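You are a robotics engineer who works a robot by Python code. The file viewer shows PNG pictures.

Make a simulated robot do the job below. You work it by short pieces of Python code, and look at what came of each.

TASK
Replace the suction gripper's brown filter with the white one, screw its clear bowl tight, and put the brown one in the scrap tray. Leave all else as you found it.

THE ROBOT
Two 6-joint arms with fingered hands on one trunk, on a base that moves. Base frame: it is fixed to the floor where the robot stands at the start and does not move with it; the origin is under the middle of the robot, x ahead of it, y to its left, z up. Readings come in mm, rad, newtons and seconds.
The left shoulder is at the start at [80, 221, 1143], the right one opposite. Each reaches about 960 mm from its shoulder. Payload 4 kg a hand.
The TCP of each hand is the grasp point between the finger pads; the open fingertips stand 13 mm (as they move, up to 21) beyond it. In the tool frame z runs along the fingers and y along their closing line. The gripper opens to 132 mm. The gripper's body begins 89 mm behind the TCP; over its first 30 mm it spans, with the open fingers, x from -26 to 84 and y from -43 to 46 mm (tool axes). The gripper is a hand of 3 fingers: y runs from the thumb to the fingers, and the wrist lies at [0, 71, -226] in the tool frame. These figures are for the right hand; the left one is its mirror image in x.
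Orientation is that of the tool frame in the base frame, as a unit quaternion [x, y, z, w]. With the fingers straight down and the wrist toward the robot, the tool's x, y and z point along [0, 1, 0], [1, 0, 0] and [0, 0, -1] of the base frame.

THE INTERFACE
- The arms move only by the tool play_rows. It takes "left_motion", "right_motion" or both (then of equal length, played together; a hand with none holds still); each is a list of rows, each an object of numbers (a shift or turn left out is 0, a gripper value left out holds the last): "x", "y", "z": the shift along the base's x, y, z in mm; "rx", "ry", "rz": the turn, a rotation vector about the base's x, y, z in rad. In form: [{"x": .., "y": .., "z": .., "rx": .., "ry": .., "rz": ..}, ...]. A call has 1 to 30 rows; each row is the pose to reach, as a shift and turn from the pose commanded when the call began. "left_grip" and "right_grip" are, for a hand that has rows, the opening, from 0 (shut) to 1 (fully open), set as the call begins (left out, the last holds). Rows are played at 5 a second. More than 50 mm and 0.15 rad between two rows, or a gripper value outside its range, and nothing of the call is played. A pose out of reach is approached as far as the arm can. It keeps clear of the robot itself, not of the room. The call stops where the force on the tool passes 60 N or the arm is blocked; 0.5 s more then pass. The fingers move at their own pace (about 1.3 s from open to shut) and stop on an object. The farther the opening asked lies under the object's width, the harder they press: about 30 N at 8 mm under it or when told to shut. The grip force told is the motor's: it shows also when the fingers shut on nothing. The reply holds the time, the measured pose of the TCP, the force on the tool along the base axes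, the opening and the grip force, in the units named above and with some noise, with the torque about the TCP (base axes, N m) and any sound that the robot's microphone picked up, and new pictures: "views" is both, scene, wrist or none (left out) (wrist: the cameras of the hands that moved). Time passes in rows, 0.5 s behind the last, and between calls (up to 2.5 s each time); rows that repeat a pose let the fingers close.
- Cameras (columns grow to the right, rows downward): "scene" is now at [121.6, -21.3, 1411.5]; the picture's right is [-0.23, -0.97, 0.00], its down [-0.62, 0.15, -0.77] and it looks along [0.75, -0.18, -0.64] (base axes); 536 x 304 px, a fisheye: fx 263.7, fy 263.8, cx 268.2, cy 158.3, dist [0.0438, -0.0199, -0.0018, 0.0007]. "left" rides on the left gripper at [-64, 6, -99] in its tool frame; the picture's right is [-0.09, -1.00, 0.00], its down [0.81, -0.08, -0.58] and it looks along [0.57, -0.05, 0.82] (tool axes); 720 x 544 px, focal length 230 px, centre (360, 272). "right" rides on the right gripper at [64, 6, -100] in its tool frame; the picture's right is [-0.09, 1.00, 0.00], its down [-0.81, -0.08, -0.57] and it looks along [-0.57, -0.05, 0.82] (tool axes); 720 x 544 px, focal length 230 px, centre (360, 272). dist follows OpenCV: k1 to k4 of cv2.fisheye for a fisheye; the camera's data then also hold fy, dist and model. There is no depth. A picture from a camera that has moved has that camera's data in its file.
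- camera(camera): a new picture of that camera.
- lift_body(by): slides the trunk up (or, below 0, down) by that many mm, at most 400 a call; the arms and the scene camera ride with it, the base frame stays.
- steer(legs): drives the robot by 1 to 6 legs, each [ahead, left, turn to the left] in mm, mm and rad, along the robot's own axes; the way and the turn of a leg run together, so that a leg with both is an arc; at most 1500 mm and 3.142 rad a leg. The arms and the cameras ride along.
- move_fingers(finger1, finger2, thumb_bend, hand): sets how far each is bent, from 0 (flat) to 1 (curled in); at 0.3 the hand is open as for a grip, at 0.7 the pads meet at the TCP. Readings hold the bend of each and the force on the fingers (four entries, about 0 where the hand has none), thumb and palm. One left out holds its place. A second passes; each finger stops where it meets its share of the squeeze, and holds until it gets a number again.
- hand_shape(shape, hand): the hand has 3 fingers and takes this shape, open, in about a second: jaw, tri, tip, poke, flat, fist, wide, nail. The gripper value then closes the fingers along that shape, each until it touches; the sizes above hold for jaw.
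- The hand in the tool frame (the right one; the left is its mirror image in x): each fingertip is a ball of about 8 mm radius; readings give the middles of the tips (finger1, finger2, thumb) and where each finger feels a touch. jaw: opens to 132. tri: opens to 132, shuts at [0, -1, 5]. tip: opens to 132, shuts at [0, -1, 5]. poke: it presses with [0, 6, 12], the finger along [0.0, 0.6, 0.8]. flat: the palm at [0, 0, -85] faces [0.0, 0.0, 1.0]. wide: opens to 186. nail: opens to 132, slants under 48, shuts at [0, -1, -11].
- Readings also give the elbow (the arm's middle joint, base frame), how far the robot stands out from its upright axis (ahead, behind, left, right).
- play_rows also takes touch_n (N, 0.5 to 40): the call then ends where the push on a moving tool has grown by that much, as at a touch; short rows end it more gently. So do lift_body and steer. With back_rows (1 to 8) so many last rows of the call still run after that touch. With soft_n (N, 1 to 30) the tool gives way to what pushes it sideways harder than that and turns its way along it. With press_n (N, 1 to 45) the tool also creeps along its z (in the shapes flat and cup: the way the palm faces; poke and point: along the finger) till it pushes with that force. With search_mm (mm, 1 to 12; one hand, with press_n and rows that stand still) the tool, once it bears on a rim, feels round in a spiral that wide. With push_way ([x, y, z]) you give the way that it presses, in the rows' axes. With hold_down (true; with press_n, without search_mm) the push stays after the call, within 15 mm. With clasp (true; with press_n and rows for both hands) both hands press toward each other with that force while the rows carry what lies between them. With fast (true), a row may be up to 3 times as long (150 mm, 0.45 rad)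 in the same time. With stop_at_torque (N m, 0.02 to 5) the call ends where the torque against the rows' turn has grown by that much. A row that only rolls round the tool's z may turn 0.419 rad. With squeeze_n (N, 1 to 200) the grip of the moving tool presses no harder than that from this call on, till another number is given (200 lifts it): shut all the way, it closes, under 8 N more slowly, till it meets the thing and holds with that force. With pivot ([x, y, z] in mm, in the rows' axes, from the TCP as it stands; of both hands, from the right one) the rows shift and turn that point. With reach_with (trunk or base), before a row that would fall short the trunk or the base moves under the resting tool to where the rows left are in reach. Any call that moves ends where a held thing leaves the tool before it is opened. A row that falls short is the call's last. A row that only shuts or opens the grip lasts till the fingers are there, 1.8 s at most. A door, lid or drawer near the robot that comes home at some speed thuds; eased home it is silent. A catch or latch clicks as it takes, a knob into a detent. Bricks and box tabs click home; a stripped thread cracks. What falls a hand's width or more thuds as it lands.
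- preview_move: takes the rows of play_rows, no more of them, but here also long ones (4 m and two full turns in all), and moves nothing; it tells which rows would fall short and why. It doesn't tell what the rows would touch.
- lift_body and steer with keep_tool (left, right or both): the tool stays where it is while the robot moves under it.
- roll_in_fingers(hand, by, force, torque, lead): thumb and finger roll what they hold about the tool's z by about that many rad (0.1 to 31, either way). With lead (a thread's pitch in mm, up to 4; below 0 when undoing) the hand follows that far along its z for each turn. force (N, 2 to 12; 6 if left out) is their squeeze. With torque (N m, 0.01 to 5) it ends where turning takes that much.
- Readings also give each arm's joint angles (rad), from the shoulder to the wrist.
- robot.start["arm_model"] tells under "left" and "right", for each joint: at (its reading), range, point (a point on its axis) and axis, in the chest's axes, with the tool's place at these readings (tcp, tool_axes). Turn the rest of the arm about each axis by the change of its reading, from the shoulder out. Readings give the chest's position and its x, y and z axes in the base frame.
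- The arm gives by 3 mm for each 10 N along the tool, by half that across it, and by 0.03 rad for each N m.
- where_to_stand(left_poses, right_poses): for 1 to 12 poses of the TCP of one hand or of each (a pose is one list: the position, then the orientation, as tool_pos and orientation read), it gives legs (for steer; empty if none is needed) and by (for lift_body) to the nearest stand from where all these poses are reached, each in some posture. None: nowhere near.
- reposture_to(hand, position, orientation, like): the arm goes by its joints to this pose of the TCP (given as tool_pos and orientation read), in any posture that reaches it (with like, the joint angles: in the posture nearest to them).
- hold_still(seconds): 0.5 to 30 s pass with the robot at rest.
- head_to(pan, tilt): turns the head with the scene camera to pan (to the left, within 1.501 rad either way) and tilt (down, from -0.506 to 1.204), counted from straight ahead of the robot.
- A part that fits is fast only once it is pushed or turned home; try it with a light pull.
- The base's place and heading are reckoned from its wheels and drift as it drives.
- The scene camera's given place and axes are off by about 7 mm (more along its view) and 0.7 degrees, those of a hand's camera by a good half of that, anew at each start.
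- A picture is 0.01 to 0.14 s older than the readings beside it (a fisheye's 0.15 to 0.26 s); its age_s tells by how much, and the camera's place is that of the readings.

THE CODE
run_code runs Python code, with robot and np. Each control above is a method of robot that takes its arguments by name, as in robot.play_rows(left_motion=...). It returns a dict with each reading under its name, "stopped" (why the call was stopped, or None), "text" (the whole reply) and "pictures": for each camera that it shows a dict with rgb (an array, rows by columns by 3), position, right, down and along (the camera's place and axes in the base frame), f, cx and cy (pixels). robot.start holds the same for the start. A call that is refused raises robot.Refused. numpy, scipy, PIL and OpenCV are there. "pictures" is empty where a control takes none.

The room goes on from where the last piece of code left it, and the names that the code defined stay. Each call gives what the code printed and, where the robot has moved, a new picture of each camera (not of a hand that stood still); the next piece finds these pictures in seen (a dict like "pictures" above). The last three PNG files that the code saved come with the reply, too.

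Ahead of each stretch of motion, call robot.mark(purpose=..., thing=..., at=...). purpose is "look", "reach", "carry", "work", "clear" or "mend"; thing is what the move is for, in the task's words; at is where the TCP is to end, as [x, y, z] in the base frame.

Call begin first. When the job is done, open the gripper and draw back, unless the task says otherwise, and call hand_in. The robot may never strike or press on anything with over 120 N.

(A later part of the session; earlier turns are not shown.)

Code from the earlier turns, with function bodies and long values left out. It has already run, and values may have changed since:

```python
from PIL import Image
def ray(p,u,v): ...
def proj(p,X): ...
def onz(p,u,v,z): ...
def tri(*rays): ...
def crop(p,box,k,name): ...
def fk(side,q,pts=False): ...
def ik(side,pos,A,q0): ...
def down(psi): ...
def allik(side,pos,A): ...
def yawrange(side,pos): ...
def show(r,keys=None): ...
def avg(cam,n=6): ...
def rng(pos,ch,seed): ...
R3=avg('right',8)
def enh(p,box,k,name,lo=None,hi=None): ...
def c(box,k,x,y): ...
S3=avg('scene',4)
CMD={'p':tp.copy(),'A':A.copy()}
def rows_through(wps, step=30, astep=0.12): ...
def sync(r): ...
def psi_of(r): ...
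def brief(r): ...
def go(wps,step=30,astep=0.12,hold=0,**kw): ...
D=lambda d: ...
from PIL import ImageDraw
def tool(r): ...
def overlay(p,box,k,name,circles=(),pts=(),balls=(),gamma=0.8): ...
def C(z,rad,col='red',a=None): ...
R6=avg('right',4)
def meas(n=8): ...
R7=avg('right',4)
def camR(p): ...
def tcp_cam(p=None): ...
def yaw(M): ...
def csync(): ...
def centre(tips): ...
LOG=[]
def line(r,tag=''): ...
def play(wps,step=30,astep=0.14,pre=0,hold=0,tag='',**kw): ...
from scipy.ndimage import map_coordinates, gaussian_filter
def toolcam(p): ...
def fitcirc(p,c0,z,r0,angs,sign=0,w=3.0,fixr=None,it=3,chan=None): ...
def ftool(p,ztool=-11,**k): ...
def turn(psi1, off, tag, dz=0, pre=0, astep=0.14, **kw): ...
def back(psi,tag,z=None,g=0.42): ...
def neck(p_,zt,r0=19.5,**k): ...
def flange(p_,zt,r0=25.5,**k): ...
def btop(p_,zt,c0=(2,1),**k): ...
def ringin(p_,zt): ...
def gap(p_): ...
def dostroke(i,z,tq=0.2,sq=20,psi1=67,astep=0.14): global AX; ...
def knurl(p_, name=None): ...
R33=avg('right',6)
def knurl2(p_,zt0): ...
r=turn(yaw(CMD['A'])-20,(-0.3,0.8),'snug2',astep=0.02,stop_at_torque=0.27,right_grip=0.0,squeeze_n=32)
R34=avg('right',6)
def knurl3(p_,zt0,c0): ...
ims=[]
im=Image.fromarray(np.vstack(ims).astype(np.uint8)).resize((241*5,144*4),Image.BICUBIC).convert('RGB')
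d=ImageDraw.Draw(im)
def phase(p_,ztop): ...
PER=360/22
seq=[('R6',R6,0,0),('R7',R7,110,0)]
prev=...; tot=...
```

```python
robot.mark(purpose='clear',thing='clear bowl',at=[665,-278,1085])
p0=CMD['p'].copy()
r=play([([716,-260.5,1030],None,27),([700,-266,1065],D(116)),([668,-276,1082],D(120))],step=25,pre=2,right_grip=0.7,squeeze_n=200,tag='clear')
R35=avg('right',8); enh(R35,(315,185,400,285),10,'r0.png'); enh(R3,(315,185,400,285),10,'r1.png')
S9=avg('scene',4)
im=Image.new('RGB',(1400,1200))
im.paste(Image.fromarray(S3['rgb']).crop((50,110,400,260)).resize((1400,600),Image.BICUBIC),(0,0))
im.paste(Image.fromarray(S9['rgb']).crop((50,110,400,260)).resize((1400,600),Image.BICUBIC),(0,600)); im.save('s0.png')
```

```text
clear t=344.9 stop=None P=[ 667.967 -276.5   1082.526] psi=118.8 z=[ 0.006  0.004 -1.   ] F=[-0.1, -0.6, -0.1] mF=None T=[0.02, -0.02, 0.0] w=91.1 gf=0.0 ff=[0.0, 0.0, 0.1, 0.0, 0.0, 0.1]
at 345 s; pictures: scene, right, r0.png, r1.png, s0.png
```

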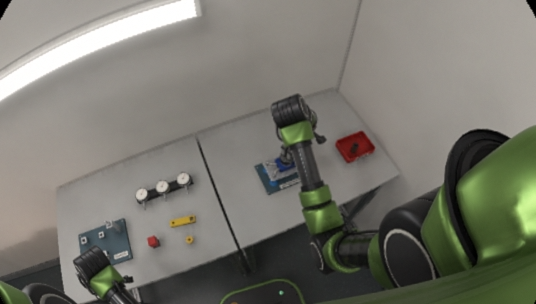

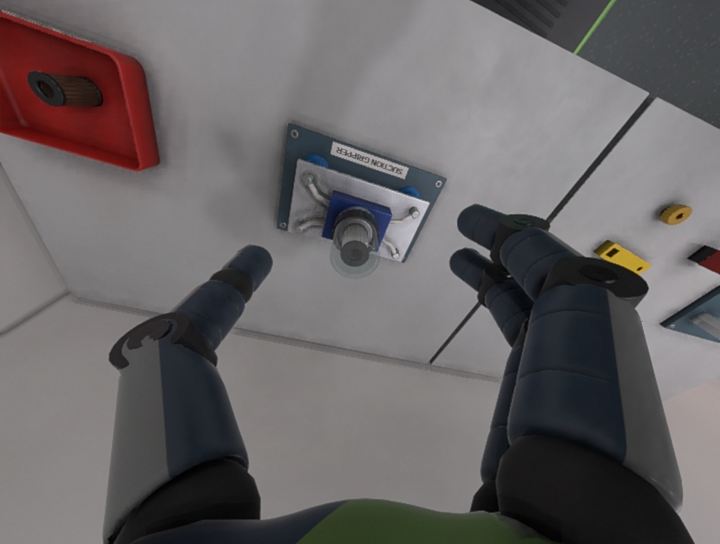

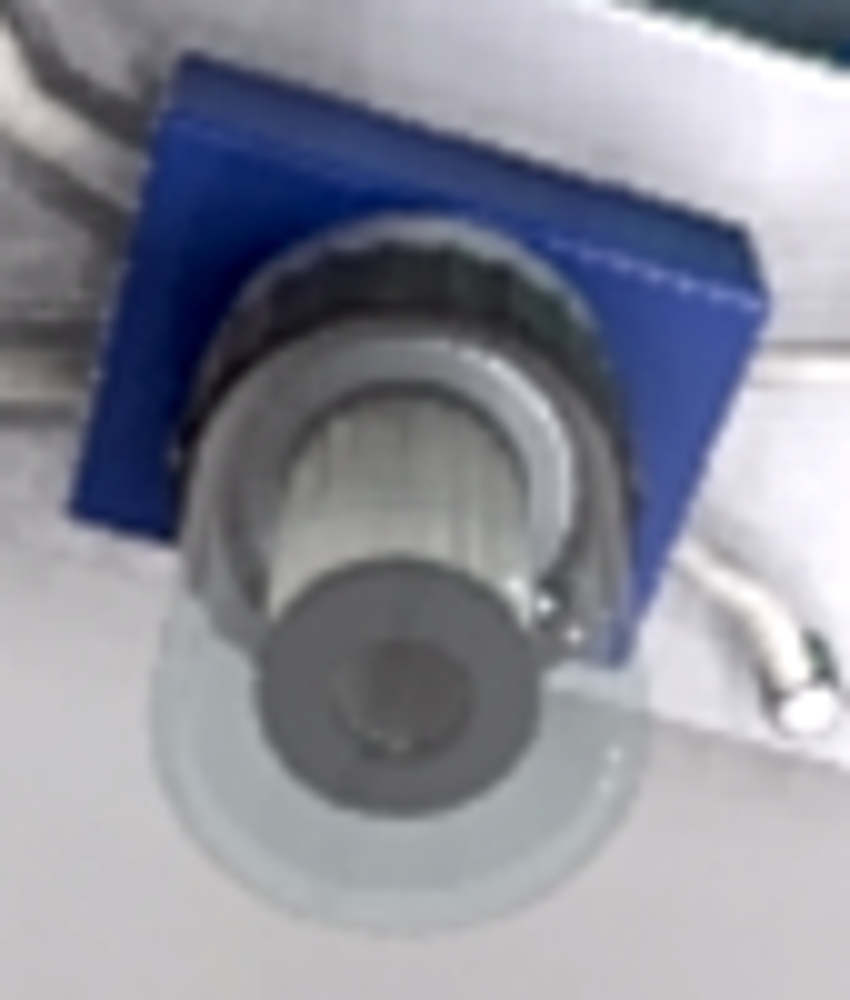

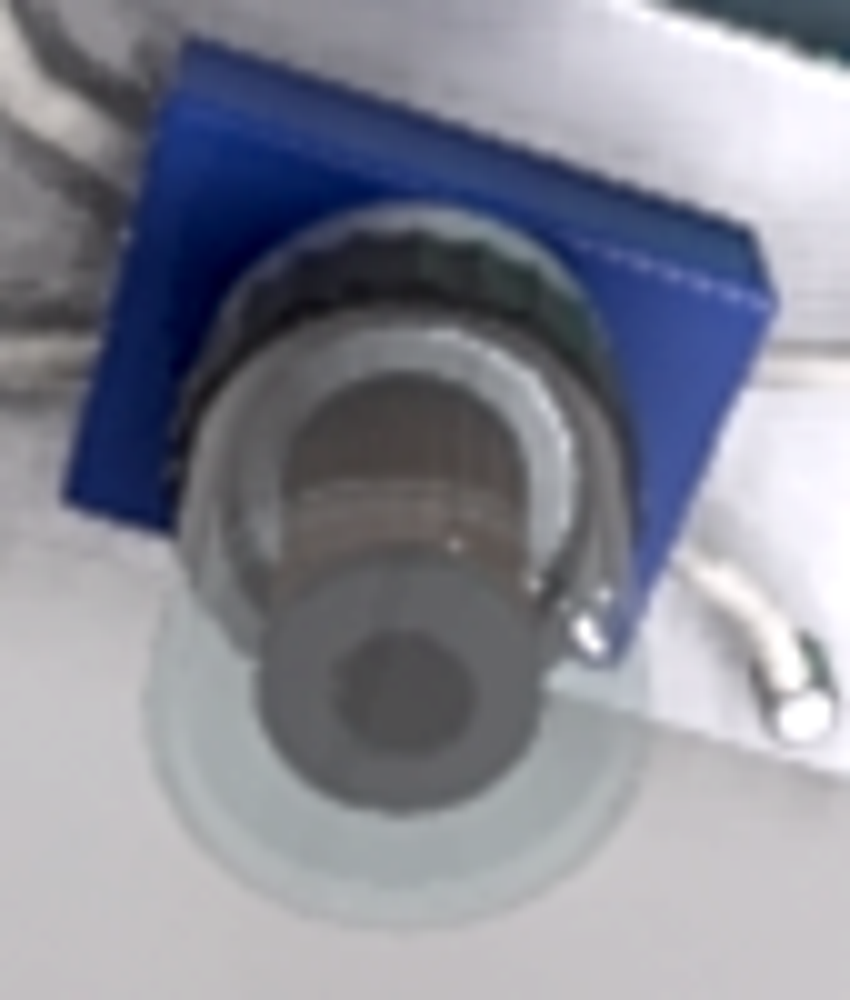

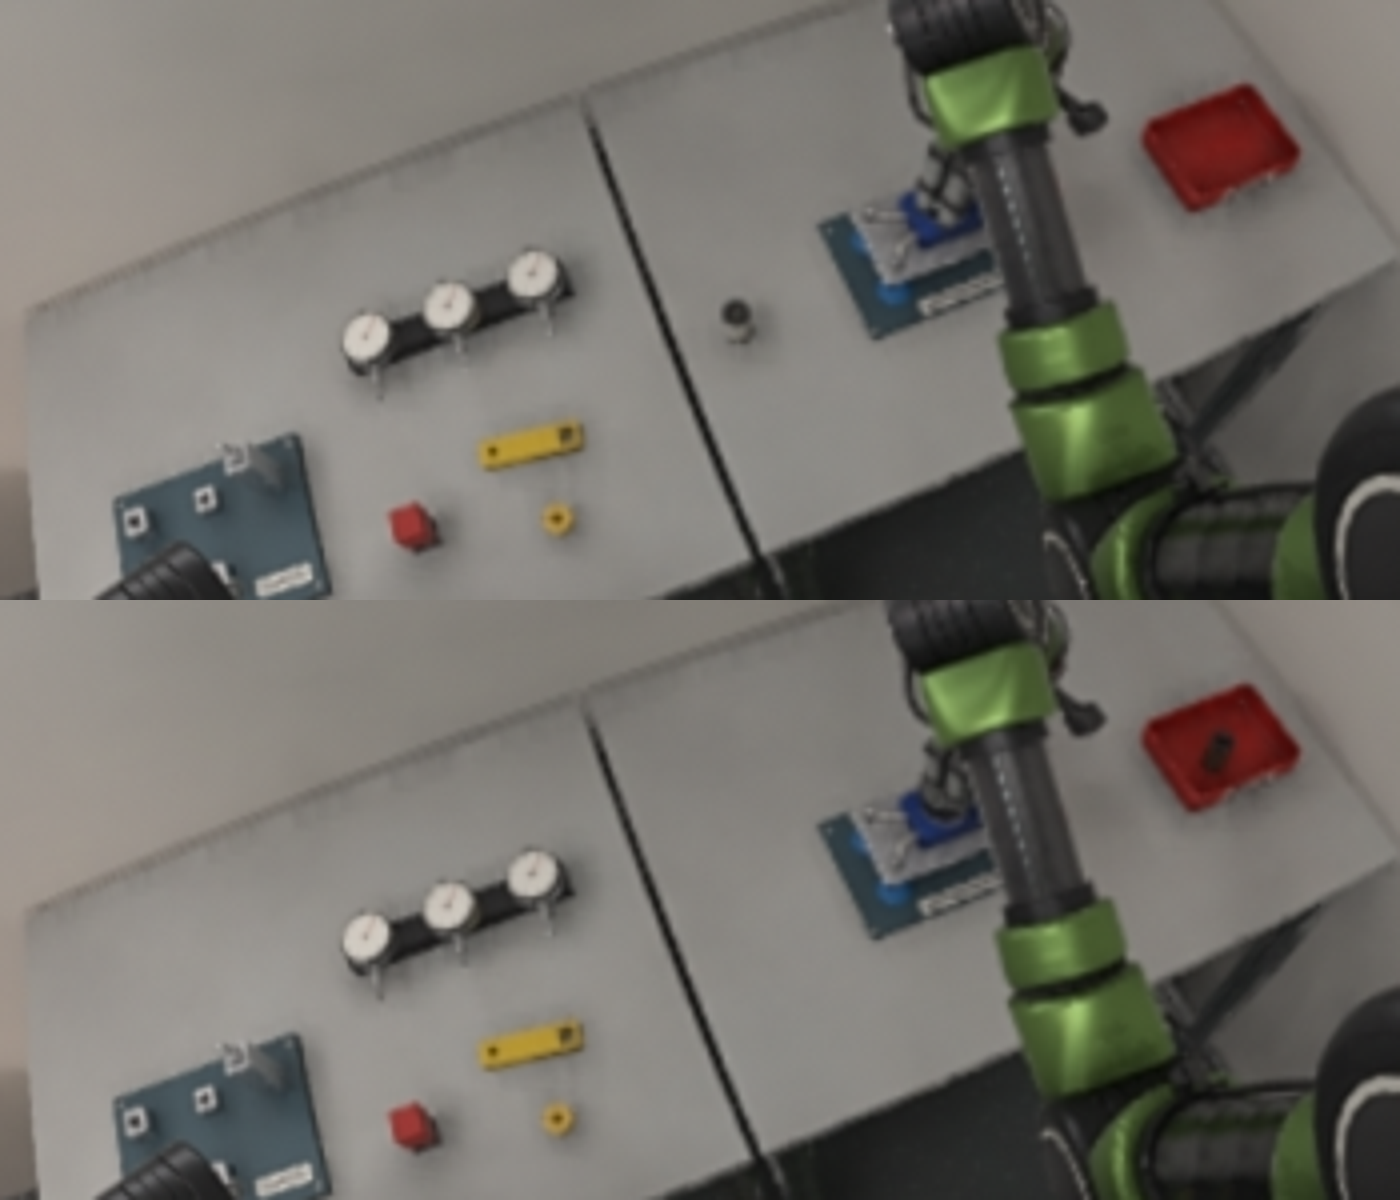

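Request:
hand_in()

```text
Handed in.
```

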